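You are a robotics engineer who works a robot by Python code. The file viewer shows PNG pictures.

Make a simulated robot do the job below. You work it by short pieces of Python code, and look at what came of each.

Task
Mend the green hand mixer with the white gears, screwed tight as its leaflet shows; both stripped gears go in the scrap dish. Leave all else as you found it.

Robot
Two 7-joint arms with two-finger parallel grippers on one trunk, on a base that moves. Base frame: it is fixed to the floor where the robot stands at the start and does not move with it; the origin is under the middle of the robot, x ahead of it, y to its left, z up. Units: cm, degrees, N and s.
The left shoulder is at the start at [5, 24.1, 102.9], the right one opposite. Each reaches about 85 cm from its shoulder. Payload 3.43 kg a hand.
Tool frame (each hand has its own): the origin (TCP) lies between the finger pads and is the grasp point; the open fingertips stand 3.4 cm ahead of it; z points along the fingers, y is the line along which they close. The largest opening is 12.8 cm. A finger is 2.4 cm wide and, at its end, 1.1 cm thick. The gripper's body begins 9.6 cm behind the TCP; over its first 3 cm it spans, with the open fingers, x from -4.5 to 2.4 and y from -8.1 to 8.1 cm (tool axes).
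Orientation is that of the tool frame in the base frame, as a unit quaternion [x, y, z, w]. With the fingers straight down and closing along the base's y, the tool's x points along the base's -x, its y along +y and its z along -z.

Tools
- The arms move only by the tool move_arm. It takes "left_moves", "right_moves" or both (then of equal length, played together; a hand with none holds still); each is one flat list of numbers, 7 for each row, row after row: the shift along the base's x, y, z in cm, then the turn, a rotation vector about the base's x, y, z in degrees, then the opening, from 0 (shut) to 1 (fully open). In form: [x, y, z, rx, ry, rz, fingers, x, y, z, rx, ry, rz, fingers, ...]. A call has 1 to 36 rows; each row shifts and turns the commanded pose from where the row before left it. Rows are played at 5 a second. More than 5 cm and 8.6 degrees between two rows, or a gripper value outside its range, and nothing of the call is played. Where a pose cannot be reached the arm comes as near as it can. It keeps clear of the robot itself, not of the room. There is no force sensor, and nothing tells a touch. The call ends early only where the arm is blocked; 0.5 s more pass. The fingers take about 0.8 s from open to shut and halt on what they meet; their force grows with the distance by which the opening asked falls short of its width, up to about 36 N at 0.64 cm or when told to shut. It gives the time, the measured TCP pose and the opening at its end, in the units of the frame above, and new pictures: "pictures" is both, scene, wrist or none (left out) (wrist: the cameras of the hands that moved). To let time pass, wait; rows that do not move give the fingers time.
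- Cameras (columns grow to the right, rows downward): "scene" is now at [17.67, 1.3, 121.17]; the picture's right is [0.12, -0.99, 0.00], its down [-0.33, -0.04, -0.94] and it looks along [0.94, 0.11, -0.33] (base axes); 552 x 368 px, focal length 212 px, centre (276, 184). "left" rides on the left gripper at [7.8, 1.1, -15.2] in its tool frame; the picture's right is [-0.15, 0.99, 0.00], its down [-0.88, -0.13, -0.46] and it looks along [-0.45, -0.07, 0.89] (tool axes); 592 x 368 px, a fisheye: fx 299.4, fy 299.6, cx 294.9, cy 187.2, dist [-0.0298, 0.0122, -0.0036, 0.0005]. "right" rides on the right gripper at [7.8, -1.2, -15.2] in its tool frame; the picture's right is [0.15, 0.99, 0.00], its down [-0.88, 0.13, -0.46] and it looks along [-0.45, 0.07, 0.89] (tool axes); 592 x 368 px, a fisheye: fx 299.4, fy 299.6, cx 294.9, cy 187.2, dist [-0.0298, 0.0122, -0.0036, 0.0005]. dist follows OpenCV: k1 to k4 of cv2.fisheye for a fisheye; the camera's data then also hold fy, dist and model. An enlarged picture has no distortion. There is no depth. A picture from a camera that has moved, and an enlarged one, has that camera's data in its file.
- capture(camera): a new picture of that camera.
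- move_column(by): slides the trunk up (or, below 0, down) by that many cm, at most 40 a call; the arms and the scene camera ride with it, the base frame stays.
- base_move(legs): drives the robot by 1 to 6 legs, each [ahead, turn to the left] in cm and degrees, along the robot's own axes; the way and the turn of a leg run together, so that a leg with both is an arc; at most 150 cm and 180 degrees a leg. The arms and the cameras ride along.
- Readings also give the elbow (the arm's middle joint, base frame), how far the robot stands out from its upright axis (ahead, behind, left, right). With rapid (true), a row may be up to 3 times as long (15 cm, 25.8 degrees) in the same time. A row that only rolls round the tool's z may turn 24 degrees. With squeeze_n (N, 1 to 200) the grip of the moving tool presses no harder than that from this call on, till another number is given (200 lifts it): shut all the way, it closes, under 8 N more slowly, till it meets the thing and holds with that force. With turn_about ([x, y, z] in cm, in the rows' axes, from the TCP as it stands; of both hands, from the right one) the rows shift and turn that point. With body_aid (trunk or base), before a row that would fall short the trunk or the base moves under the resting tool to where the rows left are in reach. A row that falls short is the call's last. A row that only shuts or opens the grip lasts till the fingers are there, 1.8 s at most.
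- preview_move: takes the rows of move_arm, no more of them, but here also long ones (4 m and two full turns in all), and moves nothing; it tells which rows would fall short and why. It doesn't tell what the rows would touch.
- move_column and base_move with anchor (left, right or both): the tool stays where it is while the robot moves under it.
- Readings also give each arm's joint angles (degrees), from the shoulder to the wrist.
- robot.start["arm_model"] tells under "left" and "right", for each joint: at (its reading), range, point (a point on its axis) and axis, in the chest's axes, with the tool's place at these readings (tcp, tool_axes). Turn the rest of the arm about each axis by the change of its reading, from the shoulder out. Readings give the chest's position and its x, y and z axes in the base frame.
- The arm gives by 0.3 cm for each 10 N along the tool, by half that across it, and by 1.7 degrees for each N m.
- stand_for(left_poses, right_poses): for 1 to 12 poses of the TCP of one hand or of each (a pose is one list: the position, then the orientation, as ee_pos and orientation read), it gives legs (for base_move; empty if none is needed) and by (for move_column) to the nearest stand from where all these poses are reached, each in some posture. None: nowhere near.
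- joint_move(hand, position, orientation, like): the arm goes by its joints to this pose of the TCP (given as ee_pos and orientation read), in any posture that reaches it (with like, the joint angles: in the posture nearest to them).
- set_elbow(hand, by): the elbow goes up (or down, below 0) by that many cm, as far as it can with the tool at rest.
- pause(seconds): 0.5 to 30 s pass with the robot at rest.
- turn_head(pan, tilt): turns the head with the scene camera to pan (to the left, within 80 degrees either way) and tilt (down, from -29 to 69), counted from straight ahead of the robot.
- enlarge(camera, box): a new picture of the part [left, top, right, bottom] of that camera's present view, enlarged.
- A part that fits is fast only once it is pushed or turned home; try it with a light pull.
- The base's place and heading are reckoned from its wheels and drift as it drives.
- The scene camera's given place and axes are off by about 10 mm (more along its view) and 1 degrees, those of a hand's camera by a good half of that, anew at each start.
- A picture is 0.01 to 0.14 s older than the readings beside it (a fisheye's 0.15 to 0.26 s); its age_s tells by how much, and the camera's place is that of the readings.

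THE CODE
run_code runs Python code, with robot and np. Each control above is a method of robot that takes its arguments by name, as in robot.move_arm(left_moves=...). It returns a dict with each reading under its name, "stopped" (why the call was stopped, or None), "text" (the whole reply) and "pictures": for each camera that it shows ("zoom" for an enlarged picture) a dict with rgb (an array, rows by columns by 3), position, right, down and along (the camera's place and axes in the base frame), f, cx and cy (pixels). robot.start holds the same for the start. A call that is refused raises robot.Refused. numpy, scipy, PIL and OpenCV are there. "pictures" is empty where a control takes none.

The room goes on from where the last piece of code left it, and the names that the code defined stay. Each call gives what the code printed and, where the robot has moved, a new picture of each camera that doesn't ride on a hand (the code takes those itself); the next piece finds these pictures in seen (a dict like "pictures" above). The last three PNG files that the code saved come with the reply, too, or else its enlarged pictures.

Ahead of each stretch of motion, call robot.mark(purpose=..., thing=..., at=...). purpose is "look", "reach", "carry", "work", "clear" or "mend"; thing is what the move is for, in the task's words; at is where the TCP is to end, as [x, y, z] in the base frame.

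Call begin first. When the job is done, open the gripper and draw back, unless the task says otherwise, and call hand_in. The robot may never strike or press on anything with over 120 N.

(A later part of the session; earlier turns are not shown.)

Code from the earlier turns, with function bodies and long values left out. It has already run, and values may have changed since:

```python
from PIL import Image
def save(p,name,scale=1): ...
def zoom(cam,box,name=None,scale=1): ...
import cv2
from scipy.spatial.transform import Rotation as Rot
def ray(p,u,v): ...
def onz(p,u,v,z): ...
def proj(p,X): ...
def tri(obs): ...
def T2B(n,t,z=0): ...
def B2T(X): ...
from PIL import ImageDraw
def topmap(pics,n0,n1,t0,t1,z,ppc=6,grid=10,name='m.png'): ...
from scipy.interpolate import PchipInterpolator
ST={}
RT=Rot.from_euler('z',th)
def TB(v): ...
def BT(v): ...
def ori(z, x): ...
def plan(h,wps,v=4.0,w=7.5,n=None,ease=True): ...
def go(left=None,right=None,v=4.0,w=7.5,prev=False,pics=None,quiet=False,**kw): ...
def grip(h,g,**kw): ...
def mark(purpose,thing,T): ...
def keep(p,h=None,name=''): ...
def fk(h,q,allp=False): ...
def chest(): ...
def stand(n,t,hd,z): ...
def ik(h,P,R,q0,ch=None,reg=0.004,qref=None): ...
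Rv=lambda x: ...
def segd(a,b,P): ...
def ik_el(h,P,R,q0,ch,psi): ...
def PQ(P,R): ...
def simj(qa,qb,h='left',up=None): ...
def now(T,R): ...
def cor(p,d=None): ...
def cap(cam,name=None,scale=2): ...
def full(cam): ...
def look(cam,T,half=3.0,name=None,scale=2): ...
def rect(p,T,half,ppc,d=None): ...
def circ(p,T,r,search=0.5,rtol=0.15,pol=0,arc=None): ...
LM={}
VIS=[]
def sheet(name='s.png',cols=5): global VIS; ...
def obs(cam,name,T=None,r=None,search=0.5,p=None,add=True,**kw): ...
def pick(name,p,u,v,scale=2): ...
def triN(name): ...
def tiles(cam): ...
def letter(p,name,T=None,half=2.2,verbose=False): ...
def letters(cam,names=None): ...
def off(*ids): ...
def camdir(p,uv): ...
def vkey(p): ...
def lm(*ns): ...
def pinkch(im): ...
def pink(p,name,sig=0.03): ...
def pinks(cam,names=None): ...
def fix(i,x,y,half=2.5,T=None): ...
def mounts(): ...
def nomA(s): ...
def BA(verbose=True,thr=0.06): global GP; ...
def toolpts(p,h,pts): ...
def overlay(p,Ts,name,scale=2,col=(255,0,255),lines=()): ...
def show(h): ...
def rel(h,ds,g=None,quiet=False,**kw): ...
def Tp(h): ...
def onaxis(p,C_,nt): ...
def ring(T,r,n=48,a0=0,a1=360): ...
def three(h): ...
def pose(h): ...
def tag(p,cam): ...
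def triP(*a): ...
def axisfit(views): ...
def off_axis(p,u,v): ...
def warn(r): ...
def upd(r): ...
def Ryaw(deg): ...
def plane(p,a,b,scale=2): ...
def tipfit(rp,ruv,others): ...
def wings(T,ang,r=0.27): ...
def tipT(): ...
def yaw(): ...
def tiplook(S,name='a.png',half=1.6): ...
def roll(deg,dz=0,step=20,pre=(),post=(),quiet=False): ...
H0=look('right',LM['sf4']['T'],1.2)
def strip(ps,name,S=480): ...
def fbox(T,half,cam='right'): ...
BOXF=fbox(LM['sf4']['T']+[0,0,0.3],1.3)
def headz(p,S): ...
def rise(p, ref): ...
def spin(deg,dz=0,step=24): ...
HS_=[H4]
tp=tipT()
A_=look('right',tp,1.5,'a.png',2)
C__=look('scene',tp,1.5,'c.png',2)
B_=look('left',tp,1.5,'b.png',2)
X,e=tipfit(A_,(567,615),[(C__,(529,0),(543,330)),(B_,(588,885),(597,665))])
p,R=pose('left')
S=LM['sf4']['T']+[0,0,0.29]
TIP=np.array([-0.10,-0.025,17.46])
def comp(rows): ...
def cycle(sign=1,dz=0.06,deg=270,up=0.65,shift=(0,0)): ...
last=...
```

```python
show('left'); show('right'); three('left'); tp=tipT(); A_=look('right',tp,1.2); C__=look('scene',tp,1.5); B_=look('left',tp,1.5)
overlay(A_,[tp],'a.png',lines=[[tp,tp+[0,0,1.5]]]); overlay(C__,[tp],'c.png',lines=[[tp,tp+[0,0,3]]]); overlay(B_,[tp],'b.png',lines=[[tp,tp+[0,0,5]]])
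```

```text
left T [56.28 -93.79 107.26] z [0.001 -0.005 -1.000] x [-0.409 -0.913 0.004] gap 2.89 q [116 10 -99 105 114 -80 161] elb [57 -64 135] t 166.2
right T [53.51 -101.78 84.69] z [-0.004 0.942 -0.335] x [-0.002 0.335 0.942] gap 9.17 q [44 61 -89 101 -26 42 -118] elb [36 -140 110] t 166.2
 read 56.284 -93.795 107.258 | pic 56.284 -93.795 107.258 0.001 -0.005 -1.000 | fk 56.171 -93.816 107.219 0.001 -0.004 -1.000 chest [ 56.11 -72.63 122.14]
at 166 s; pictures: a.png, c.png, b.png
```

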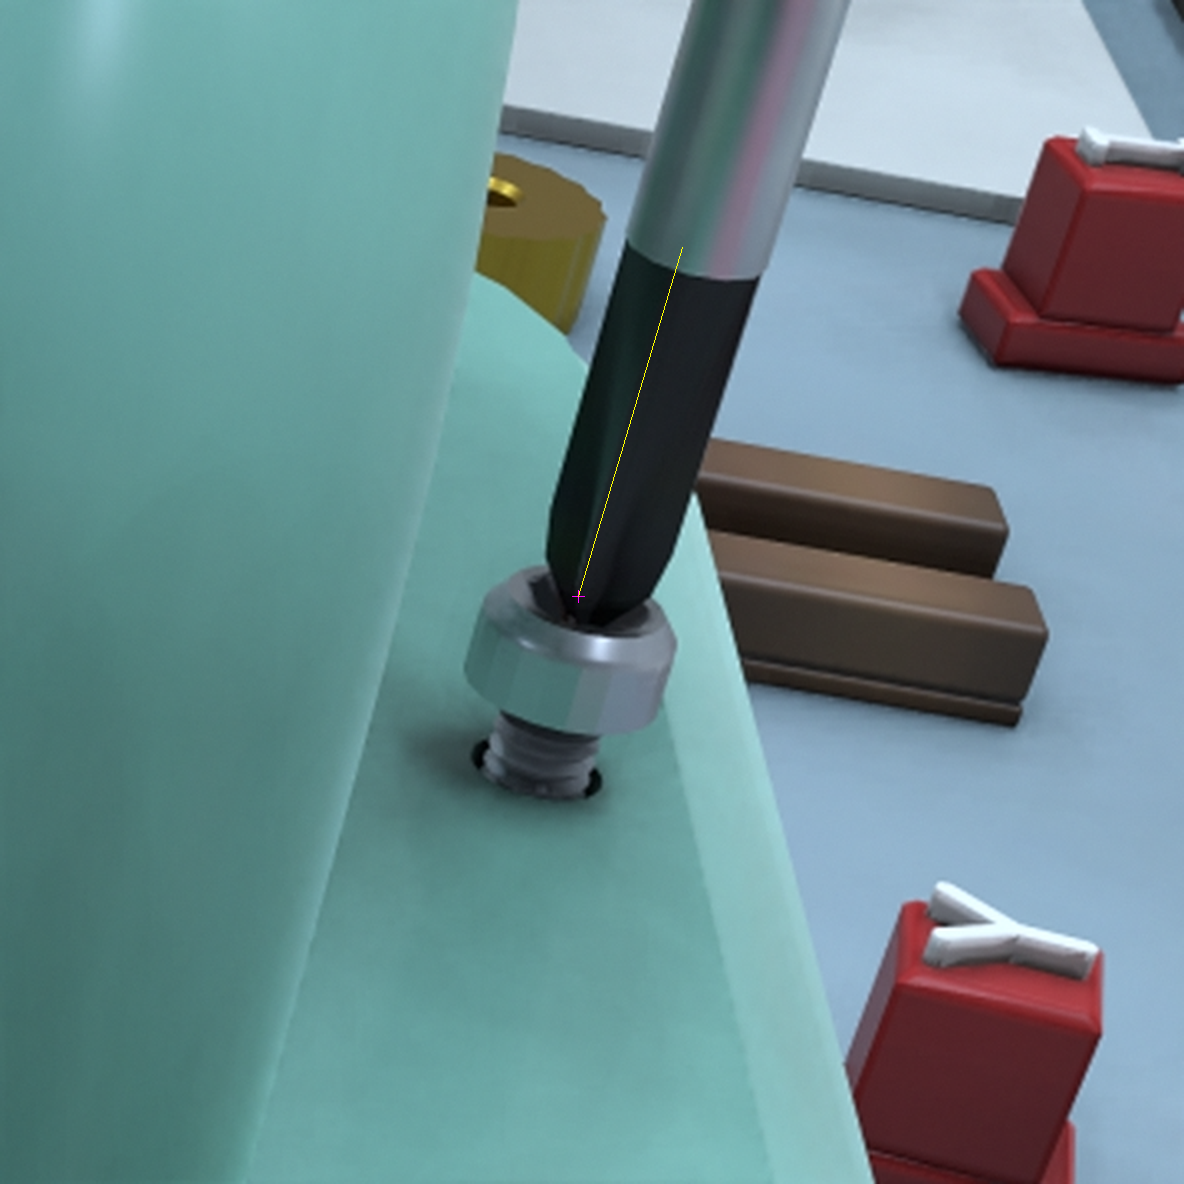

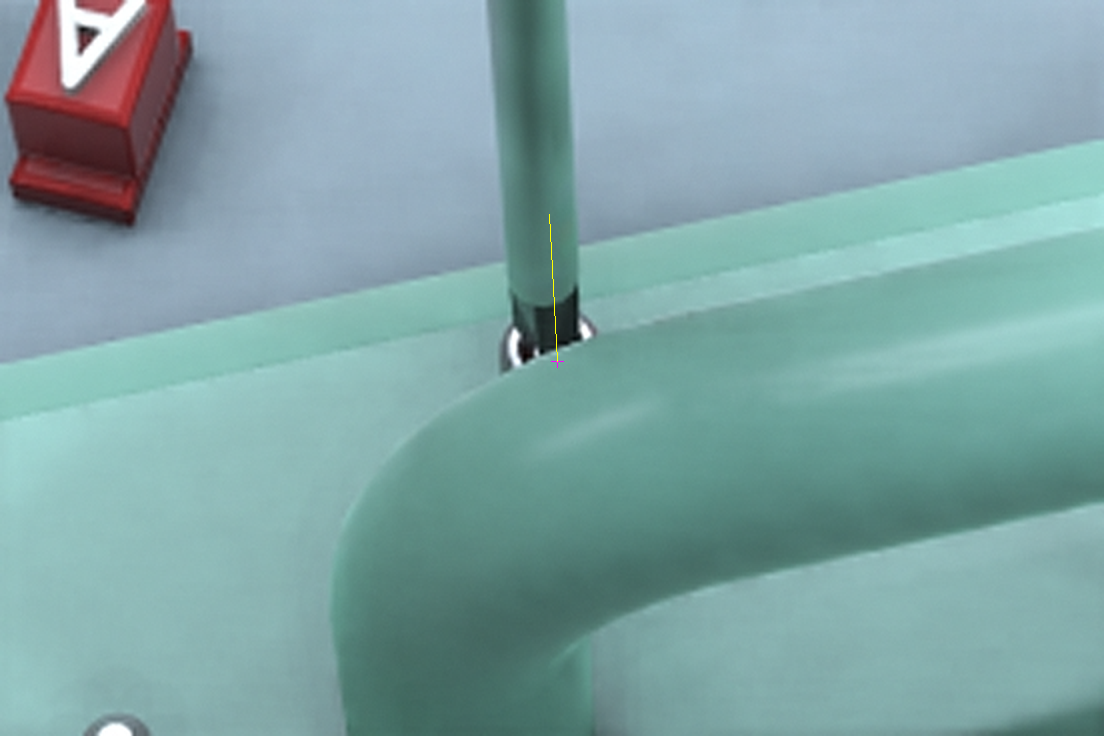

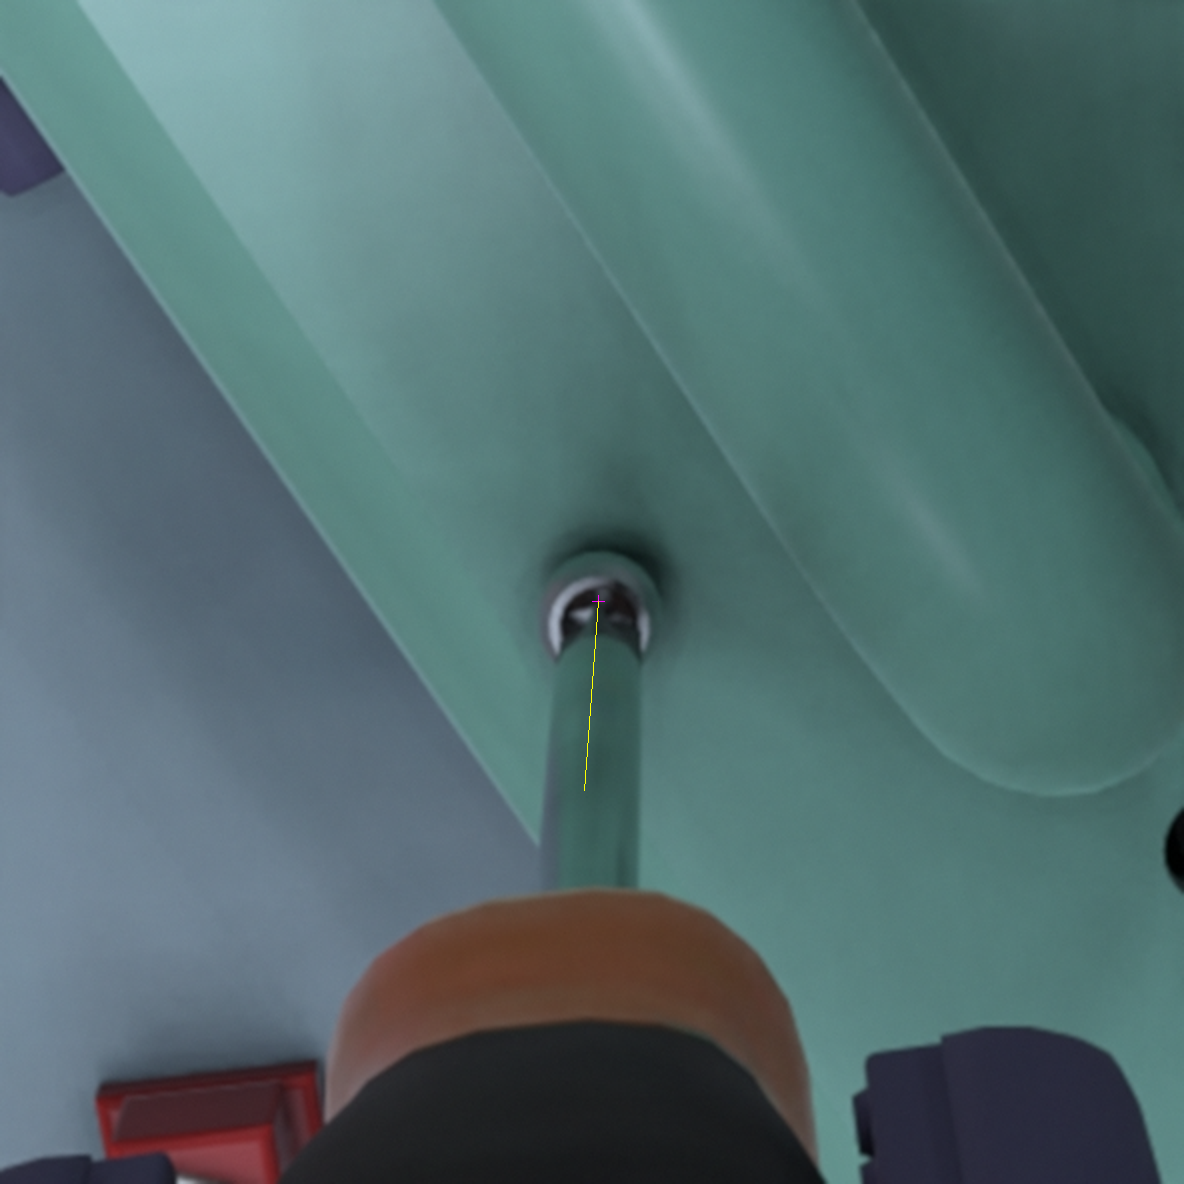

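```python
def gap(p,S):
    """height of the head's lower rim above the cover's hole, from the right camera"""
    nn,zz=np.meshgrid(np.arange(-0.8,0.8,0.004),np.arange(90.6,88.5,-0.004)); X=TB(np.stack([S[0]+nn,np.full_like(nn,S[1]),zz],-1).reshape(-1,3))
    uv=proj(cor(p),X).reshape(*nn.shape,2).astype(np.float32); im=Image.fromarray(cv2.remap(p['rgb'],uv[...,0],uv[...,1],cv2.INTER_CUBIC)); d=ImageDraw.Draw(im)
    for z in np.arange(88.6,90.6,0.1): y=(90.6-z)/0.004; d.line([0,y,18,y],fill='yellow'); d.line([382,y,400,y],fill='yellow'); d.text((20,y-5),f'{z:.1f}',fill='yellow')
    return im
def row(ims,name):
    W=sum(i.width for i in ims); im=Image.new('RGB',(W,max(i.height for i in ims))); x=0
    for i in ims: im.paste(i,(x,0)); x+=i.width
    im.save(name)
S=np.array([56.42,-93.7,89.8]); GI=[gap(look('right',S,1.3),S)]
rel('left',comp([(0,0,.25),(0,0,.15)]+spin(-270)+[(0.03,0.03,-.35),(0,0,-.3),(0,0,-.2)]+spin(270,0.05)),rapid=True); print(tipT()); show('right')
GI.append(gap(look('right',S,1.3),S)); row(GI,'a.png')
```

```text
left T [56.45 -93.82 107.16] z [-0.001 -0.003 -1.000] x [-0.415 -0.910 0.003] gap 2.89 q [113 10 -96 104 111 -83 161] elb [57 -64 134] t 172.4
[ 56.5  -93.78  89.7 ]
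right T [53.59 -101.78 84.74] z [-0.004 0.945 -0.327] x [-0.002 0.327 0.945] gap 9.17 q [43 61 -89 100 -26 42 -118] elb [35 -140 110] t 172.4
at 172 s; pictures: scene, a.png
```

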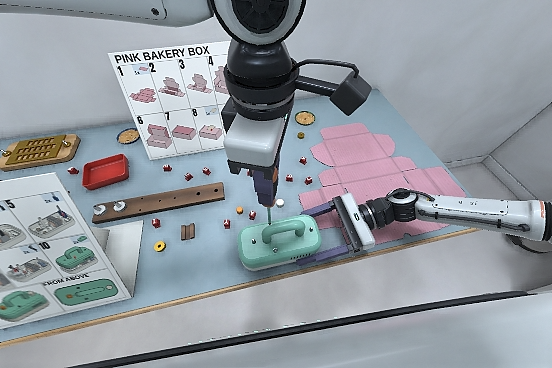

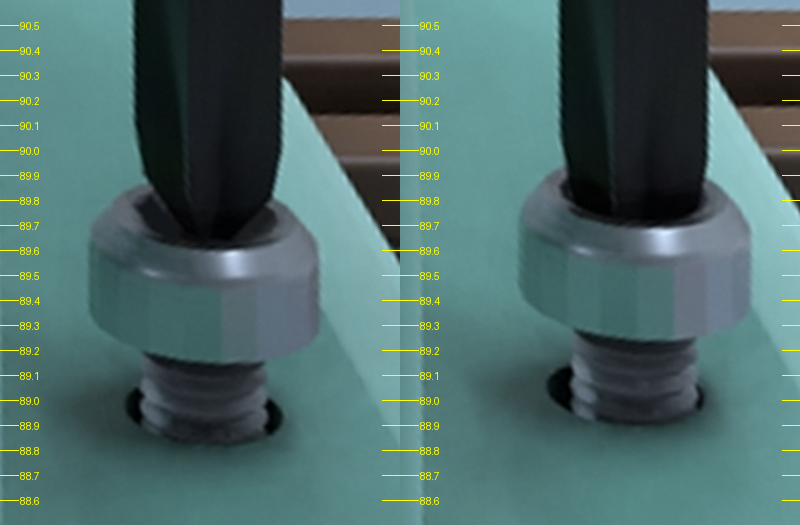

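```python
mark('clear','the far screw',Tp('left')+[0,0,1.8])
rel('left',[(0,0,.3),(0,0,.5),(0,0,.9)]); print(tipT())
GI=[GI[-1],gap(look('right',S,1.3),S)]; row(GI,'a.png'); look('right',S+[0,0,0.5],2,'b.png',1); look('left',S,1.5,'c.png',1)
```

```text
left T [56.49 -93.70 108.54] z [-0.002 -0.004 -1.000] x [-0.409 -0.913 0.004] gap 2.89 q [114 10 -95 104 113 -84 161] elb [57 -64 135] t 173.4
[ 56.53 -93.68  91.08]
at 174 s; pictures: scene, a.png, b.png, c.png
```

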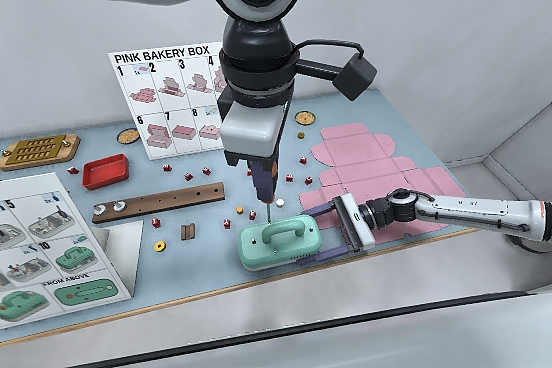

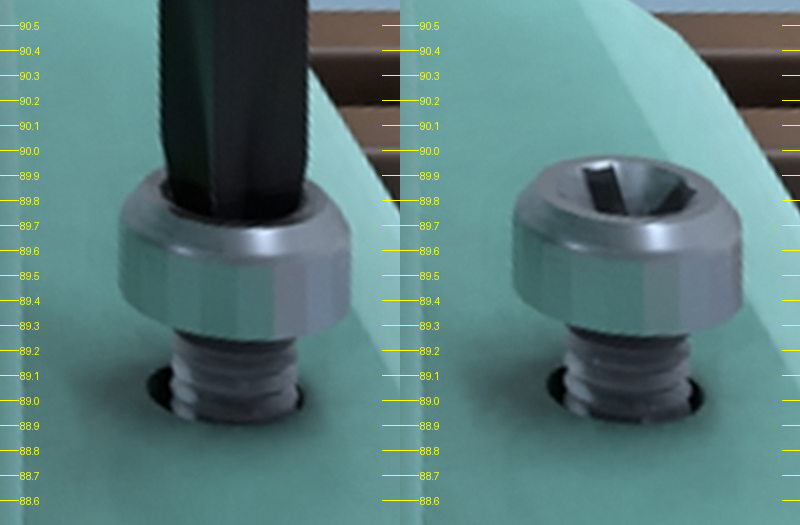

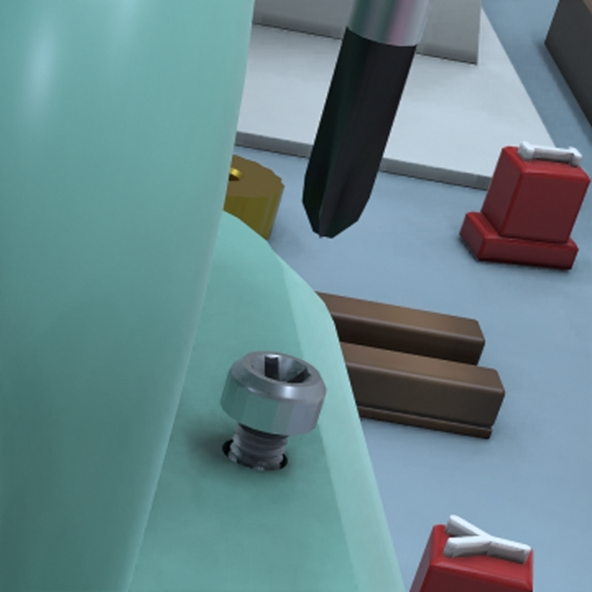

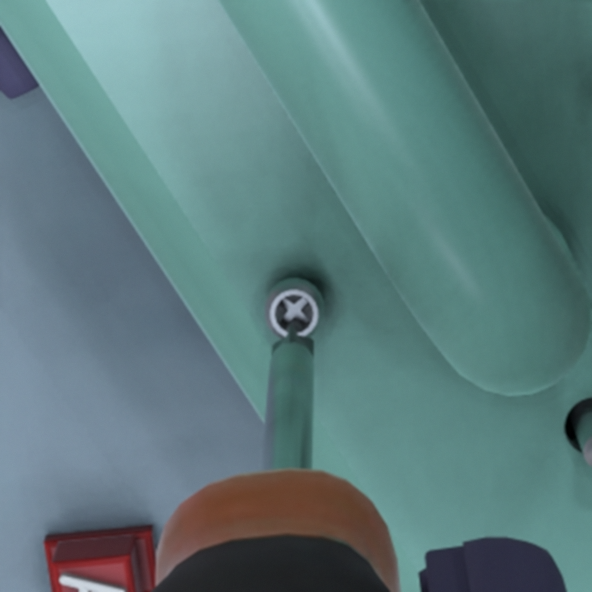

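```python
def path_rows(P,N,deg=0):
    P=np.array(P,float); s=np.r_[0,np.cumsum(np.linalg.norm(np.diff(P,axis=0),axis=1))]; f=PchipInterpolator(s,P)
    w=np.ones(N); w[0]=0.55; w[-1]=0.4; w[-2]=0.8; u=np.r_[0,np.cumsum(w)]/w.sum(); pp=f(u*s[-1])
    return [(*(pp[i+1]-pp[i]),0,0,deg*(u[i+1]-u[i])) for i in range(N)]
def prel(h,ds,g=0):
    rows=[]
    for d in ds: rows+=[*TB(d[:3]),*(TB(d[3:6]) if len(d)>3 else (0,0,0)),g]
    t=robot.preview_move(**{h+'_moves':[float(x) for x in rows]})['text']; print(t); return 'every row is in reach' in t
for n in('sn',): LM['sn5']=dict(LM['sn4'])
obs('scene','sn5',r=0.287,rtol=0.05,search=0.4);obs('right','sn5',r=0.287,rtol=0.05,search=0.5); sheet('a.png')
tp=tipT(); SN=np.array([50.7,-93.68,89.48])
rows=comp(path_rows([tp,tp+[0.1,0,4.5],[55.2,-93.7,97.4],[52,-93.7,97.4],SN+[-0.1,0,5.5],SN+[0,0,1.0]],16,-181.5-yaw()))
if prel('left',rows):
    mark('carry','the screwdriver, to the near screw',SN+[0,0,18.5]); rel('left',rows,rapid=True); print(tipT(),yaw())
    ps=tiplook(SN+[0,0,0.5],'b.png')
```

```text
144 scene sn5 [ 50.68 -93.78  89.48] r 0.284 s 3.92
145 right sn5 [ 50.71 -93.82  89.48] r 0.283 s 3.71
every row is in reach
left T [50.67 -93.61 107.92] z [0.004 -0.006 -1.000] x [-0.027 -1.000 0.006] gap 2.89 q [96 7 -76 113 101 -100 -160] elb [60 -66 126] t 177.2
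[ 50.77 -93.61  90.46] 178.44216320546795
at 177 s; pictures: scene, a.png, b.png
```

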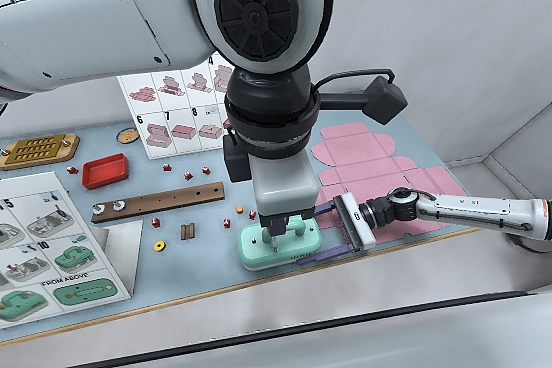

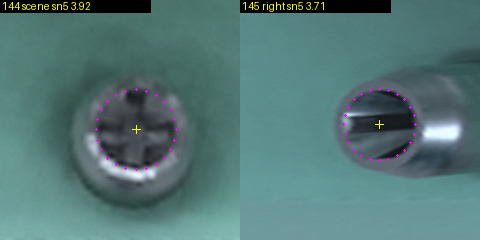

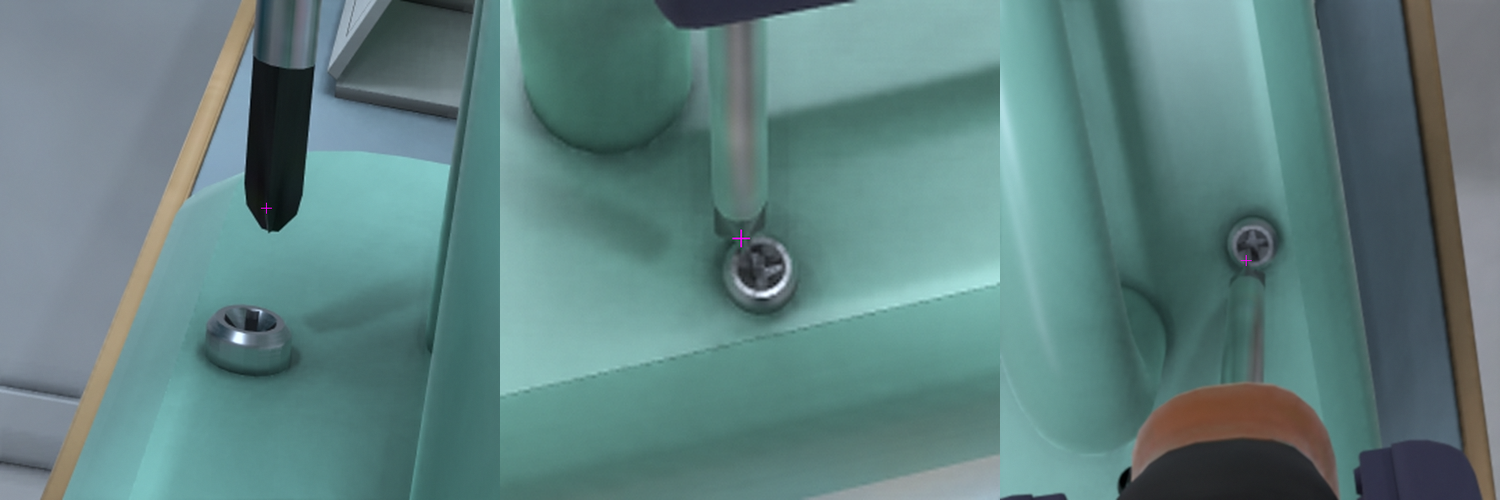

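```python
tp=tipT(); A_=look('right',SN+[0,0,0.5],1.3); C__=look('scene',SN+[0,0,0.5],1.3); B_=look('left',SN+[0,0,0.5],1.3)
for c_,pp in(('right',A_),('scene',C__),('left',B_)):
    C_,rr,s,vis=circ(pp,SN,0.287,search=0.4,rtol=0.05); print(c_,C_)
overlay(A_,[tp,SN],'a.png'); overlay(C__,[tp,SN],'c.png',lines=[[tp,tp+[0,0,3]]]); overlay(B_,[tp,SN],'b.png',lines=[[tp,tp+[0,0,5]]]); show('right')
```

```text
right [ 50.73 -94.    89.48]
scene [ 50.69 -93.83  89.48]
left [ 50.67 -93.64  89.48]
right T [53.60 -101.79 84.70] z [-0.003 0.941 -0.337] x [-0.002 0.337 0.941] gap 9.17 q [44 61 -89 101 -26 42 -117] elb [35 -141 110] t 177.2
at 177 s; pictures: a.png, c.png, b.png
```

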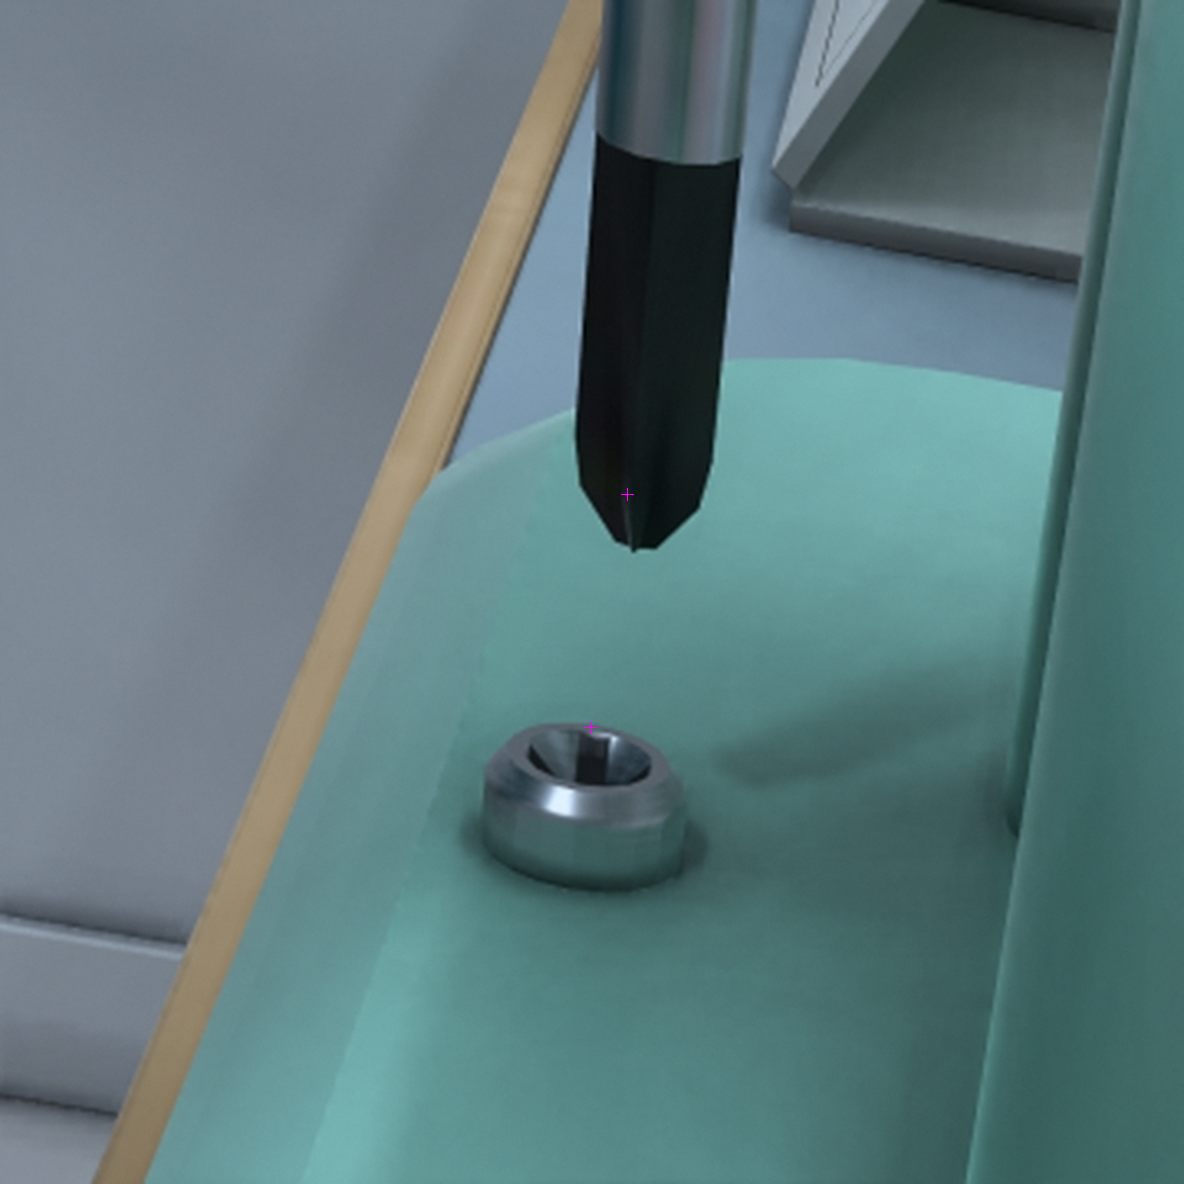

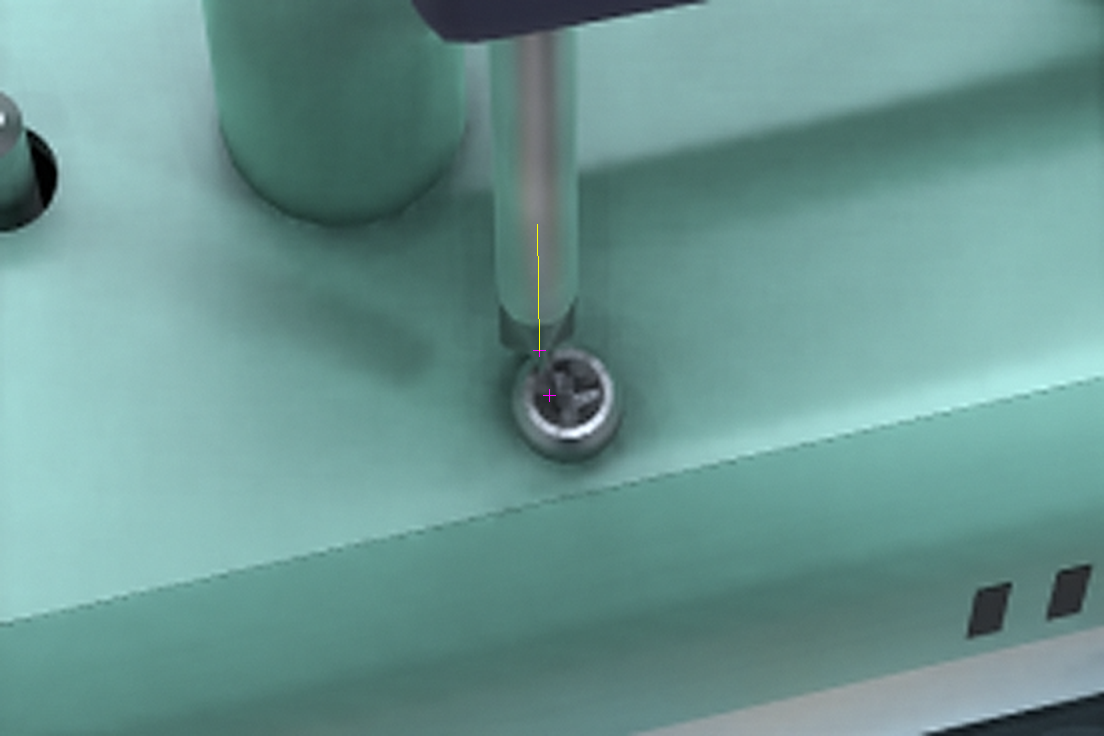

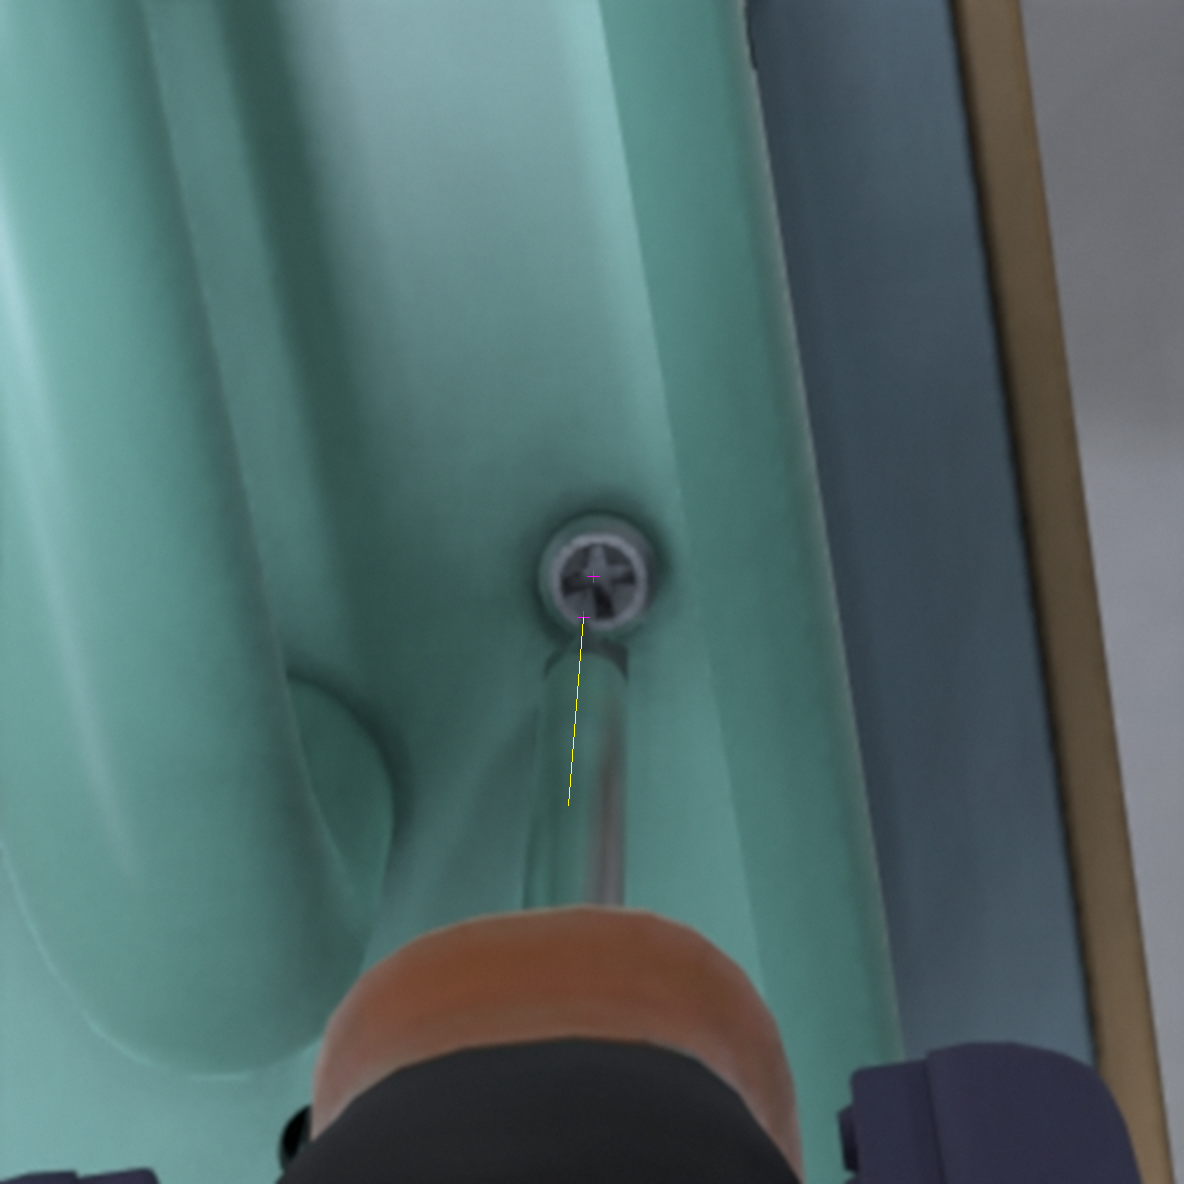

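```python
def settle(s=0.5):
    r=upd(robot.pause(seconds=s))
settle(); show('left'); show('right'); tp=tipT(); print(tp)
A_=look('right',SN+[0,0,0.5],1.3); C__=look('scene',SN+[0,0,0.5],1.3); B_=look('left',SN+[0,0,0.5],1.3)
for c_,pp in(('right',A_),('scene',C__),('left',B_)):
    C_,rr,s,vis=circ(pp,SN,0.287,search=0.4,rtol=0.05); print(c_,C_)
strip([overlay(A_,[tp,SN],None),overlay(C__,[tp,SN],None,lines=[[tp,tp+[0,0,3]]]),overlay(B_,[tp,SN],None,lines=[[tp,tp+[0,0,5]]])],'a.png',600)
```

```text
left T [50.69 -93.60 107.84] z [0.004 -0.006 -1.000] x [-0.024 -1.000 0.006] gap 2.89 q [96 7 -77 113 101 -100 -160] elb [60 -66 126] t 177.8
right T [53.55 -101.77 84.70] z [-0.005 0.942 -0.335] x [-0.001 0.335 0.942] gap 9.17 q [44 61 -89 101 -26 42 -118] elb [35 -141 110] t 177.8
[ 50.78 -93.6   90.38]
right [ 50.67 -93.96  89.48]
scene [ 50.69 -93.83  89.48]
left [ 50.69 -93.64  89.48]
at 178 s; pictures: scene, a.png
```

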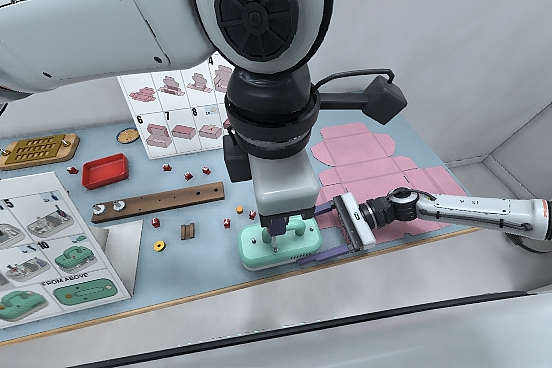

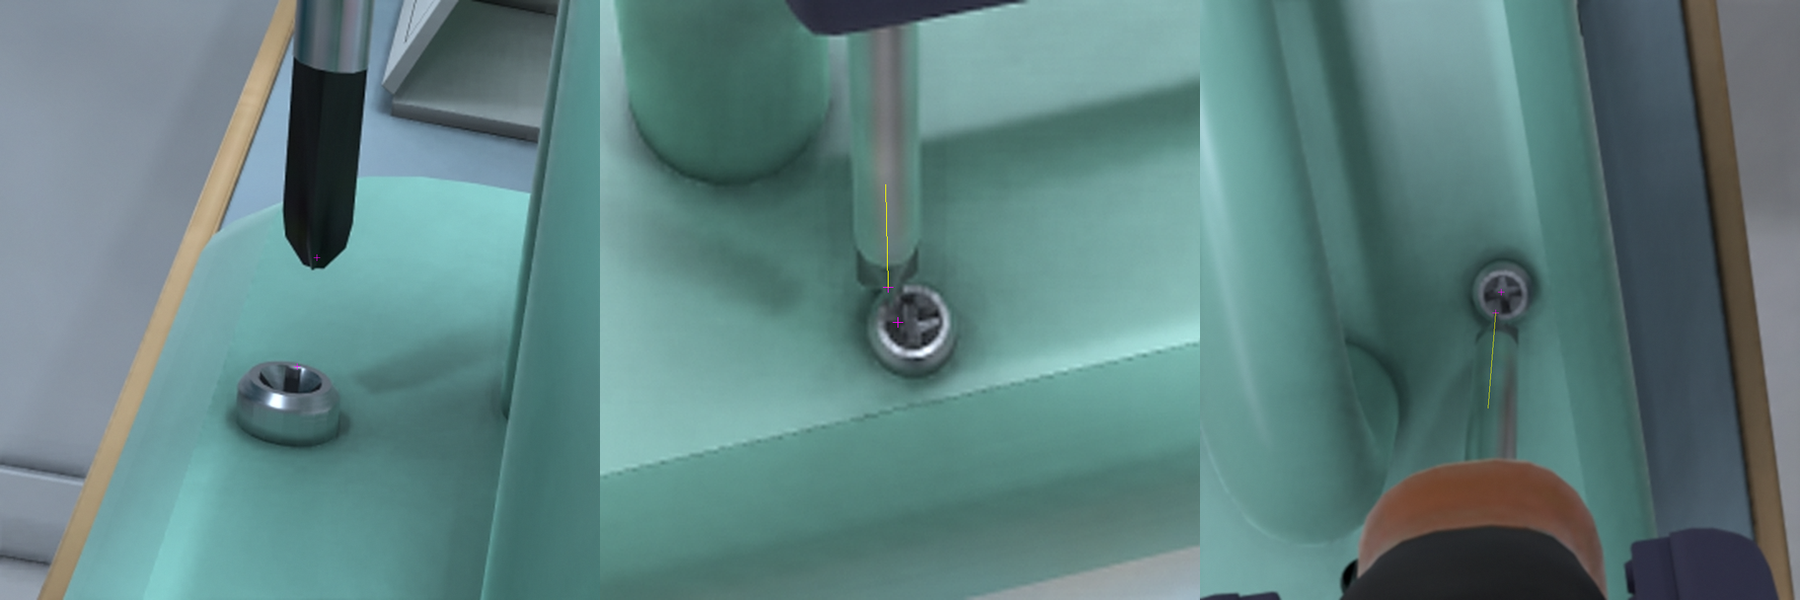

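```python
off(144,145); 
for c_ in('left','scene','right'): obs(c_,'sn5',r=0.287,rtol=0.05,search=0.5)
letters('left',['A','K','P','C','E2']); obs('left','h1',r=0.55); letters('scene',['A','Y','I']); obs('scene','h2',r=0.55); letters('right',['A','K','P','L'])
sheet('c.png',6)
```

```text
146 left sn5 [ 50.69 -93.64  89.48] r 0.284 s 3.4
147 scene sn5 [ 50.69 -93.83  89.48] r 0.288 s 4.73
148 right sn5 [ 50.67 -93.95  89.48] r 0.282 s 3.73
154 left h1 [ 73.1  -80.98  83.49] r 0.551 s 4.13
158 scene h2 [ 73.07 -76.09  83.49] r 0.56 s 5.0
at 178 s; pictures: c.png
```

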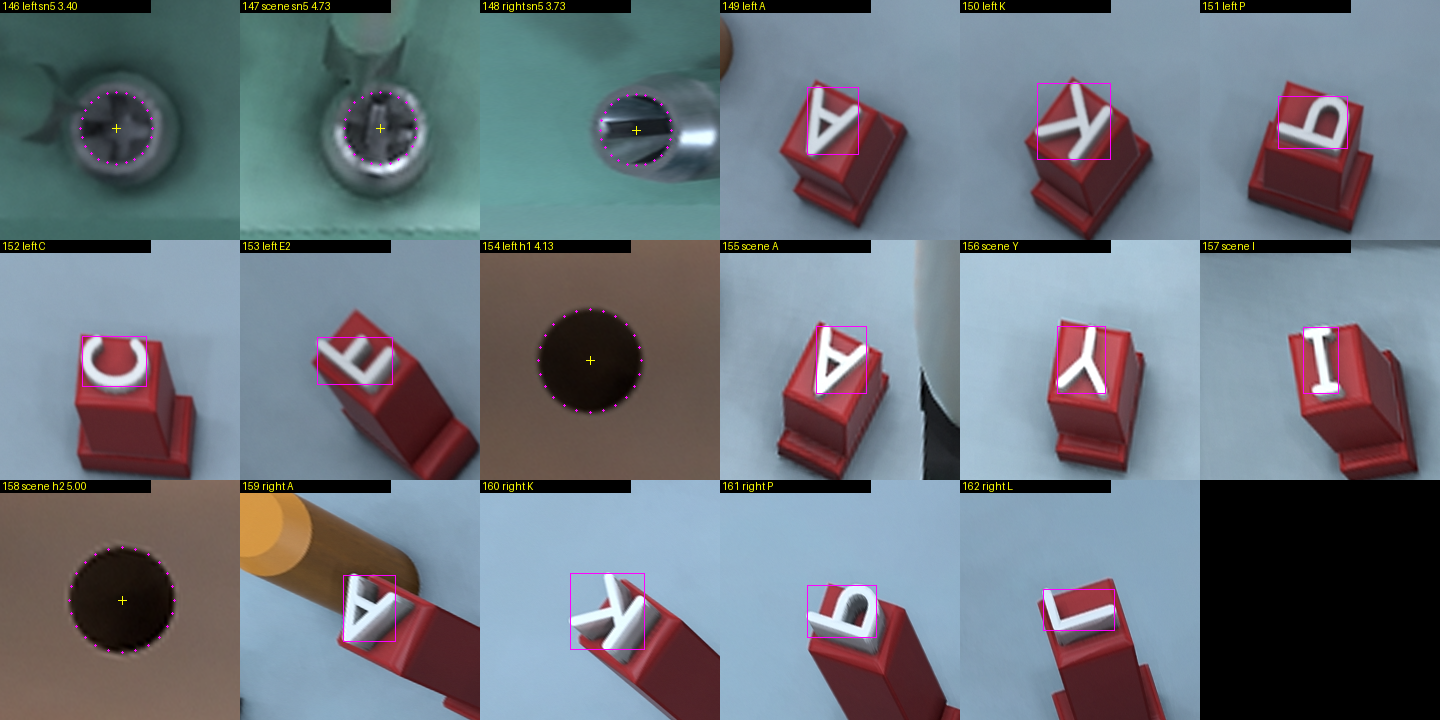

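```python
BA(); lm('sn5'); TIP=np.array([-0.16,-0.03,17.5]); tp=tipT(); print(tp)
SN=LM['sn5']['T'].copy(); GI=[gap(look('right',SN+[0,0,.2],1.3),SN)]
d=np.array([-0.09,-0.21]); dz=(SN[2]-0.3-0.2)-tp[2]; print(dz)
mark('work','unscrew the near screw',SN+[0,0,17.2])
if prel('left',[(0,0,-1.2,0,0,110),(0,0,0,0,0,110),(0,0,0,0,0,110)]):
    rel('left',comp([(d[0]*.7,d[1]*.7,dz*.3),(d[0]*.3,d[1]*.3,dz*.3),(0,0,dz*.2),(0,0,dz*.2),(0,0,0),(0,0,0,0,0,8),(0,0,0,0,0,12)]+spin(305,0.07)),rapid=True); print(tipT(),yaw())
    GI.append(gap(look('right',SN+[0,0,.2],1.3),SN)); row(GI,'a.png'); tiplook(SN,'b.png')
```

```text
left [ 0.47 -0.01  0.39 -0.47 -0.18  0.  ] +- [0.02 0.04 0.06 0.06 0.05 0.05]
right [-0.04 -0.29 -0.55  0.61  0.29 -0.53] +- [0.02 0.04 0.07 0.07 0.06 0.06]
scene [-0.34 -0.32 -0.84 -0.41  0.36  0.44] +- [0.09 0.12 0.12 0.11 0.09 0.07]
GP [  2.38   2.91   5.31 -10.57] gres 1.2 rms 0.015 view noise [0.04 0.02 0.02 0.01 0.03 0.01] big: []
sn5 [ 50.69 -93.75  89.48] +- [0.03 0.03 0.06]
[ 50.79 -93.54  90.34]
-1.3574967004846457
every row is in reach
left T [50.54 -93.85 106.74] z [-0.000 -0.004 -1.000] x [-0.598 -0.802 0.003] gap 2.89 q [126 6 -104 114 121 -69 154] elb [54 -66 140] t 182.9
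[ 50.65 -93.81  89.24] 143.29787276035853
at 183 s; pictures: scene, a.png, b.png
```

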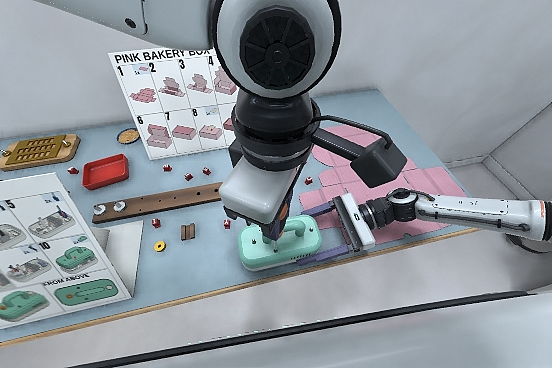

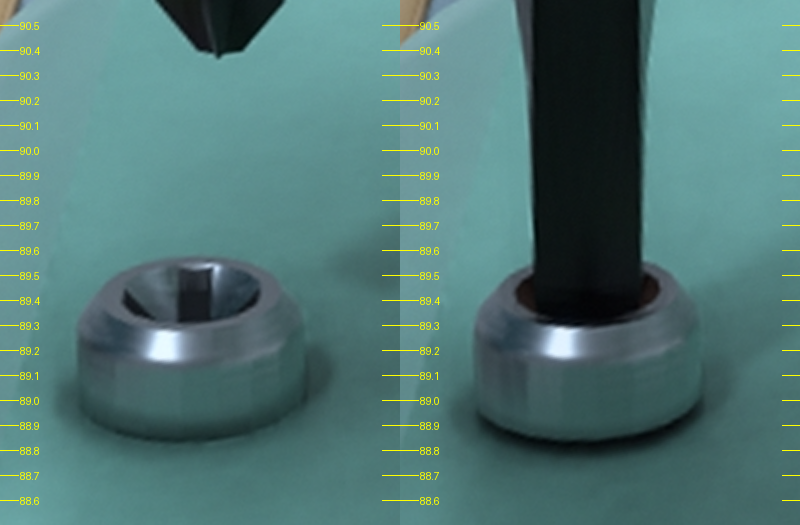

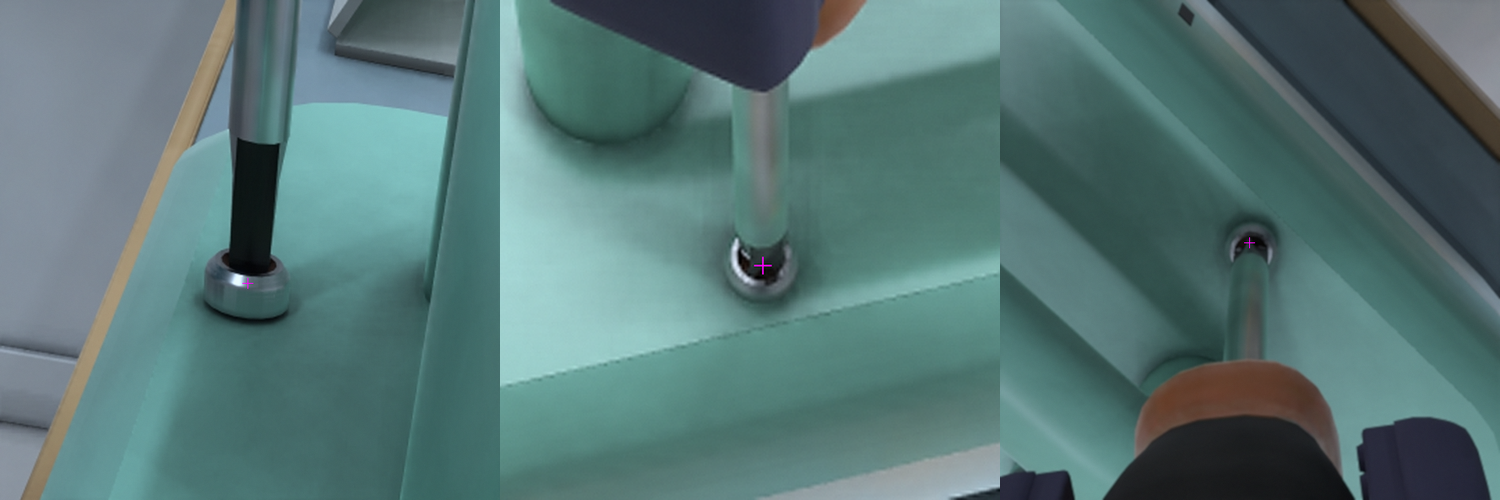

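```python
def stroke(S,top,sign=1,deg=270,pre=0.2,back=True,dz=None,up=0.75,lat=True):
    tp=tipT(); dz=sign*0.08*deg/360 if dz is None else dz; D=(top-0.3-pre)-tp[2]; d=(S[:2]-tp[:2])*(0.7 if lat else 0)
    rows=[(d[0],d[1],D*.45),(0,0,D*.35),(0,0,D*.2)]+spin(sign*deg,dz)
    if back: rows+=[(0,0,0),(0,0,up*.6),(0,0,up*.4)]+spin(-sign*deg)
    rel('left',comp(rows),rapid=True,quiet=True)
rel('left',comp([(0,0,.45),(0,0,.3)]+spin(-270)),rapid=True,quiet=True)
top=SN[2]+0.065; GI=[gap(look('right',SN+[0,0,.2],1.3),SN)]; print(tipT())
for k in range(3):
    stroke(SN,top); top+=0.06; print(k,tipT(),round(yaw(),1),ST['time_s']); GI.append(gap(look('right',SN+[0,0,.2],1.3),SN))
row(GI,'a.png')
```

```text
[ 50.55 -93.9   89.92]
0 [ 50.76 -93.74  90.  ] -126.6 192.6
1 [ 50.7  -93.62  89.81] -126.5 199.0
2 [ 50.69 -93.75  90.08] -126.5 205.6
at 206 s; pictures: scene, a.png
```

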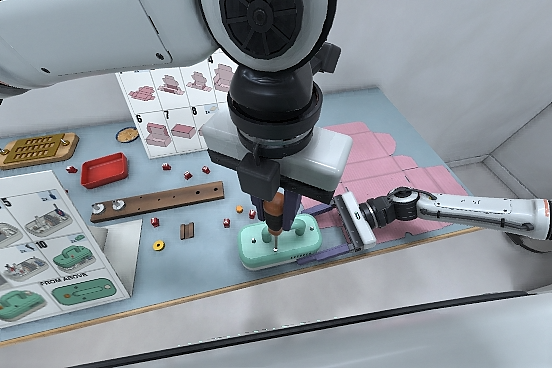

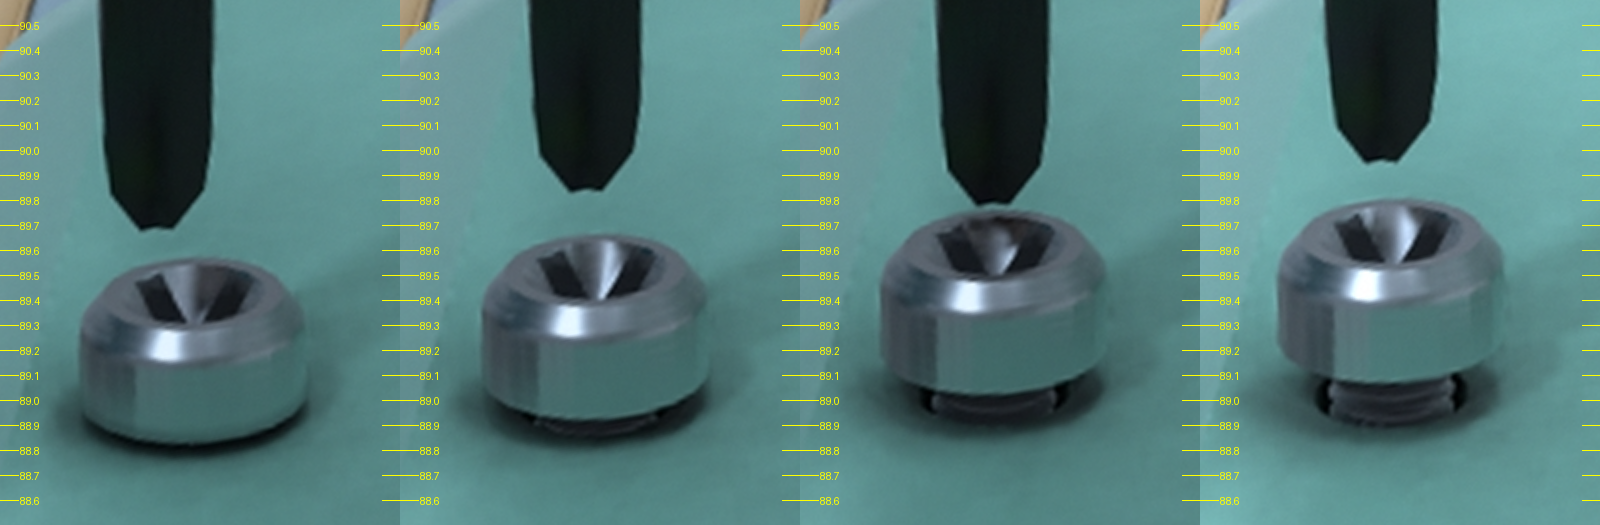

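```python
GI=GI[-1:]
stroke(SN,top,up=0.8); top+=0.06; GI.append(gap(look('right',SN+[0,0,.2],1.3),SN))
stroke(SN,top,deg=282,back=False,dz=0.04); GI.append(gap(look('right',SN+[0,0,.2],1.3),SN)); show('left'); print(tipT())
S=np.array([56.5,-93.75,89.8]); GI.append(gap(look('right',S,1.3),S))
row(GI,'a.png')
```

```text
left T [50.64 -93.83 107.06] z [-0.002 -0.001 -1.000] x [-0.420 -0.907 0.002] gap 2.89 q [130 6 -106 113 125 -68 163] elb [53 -66 141] t 215.6
[ 50.69 -93.7   89.56]
at 216 s; pictures: scene, a.png
```

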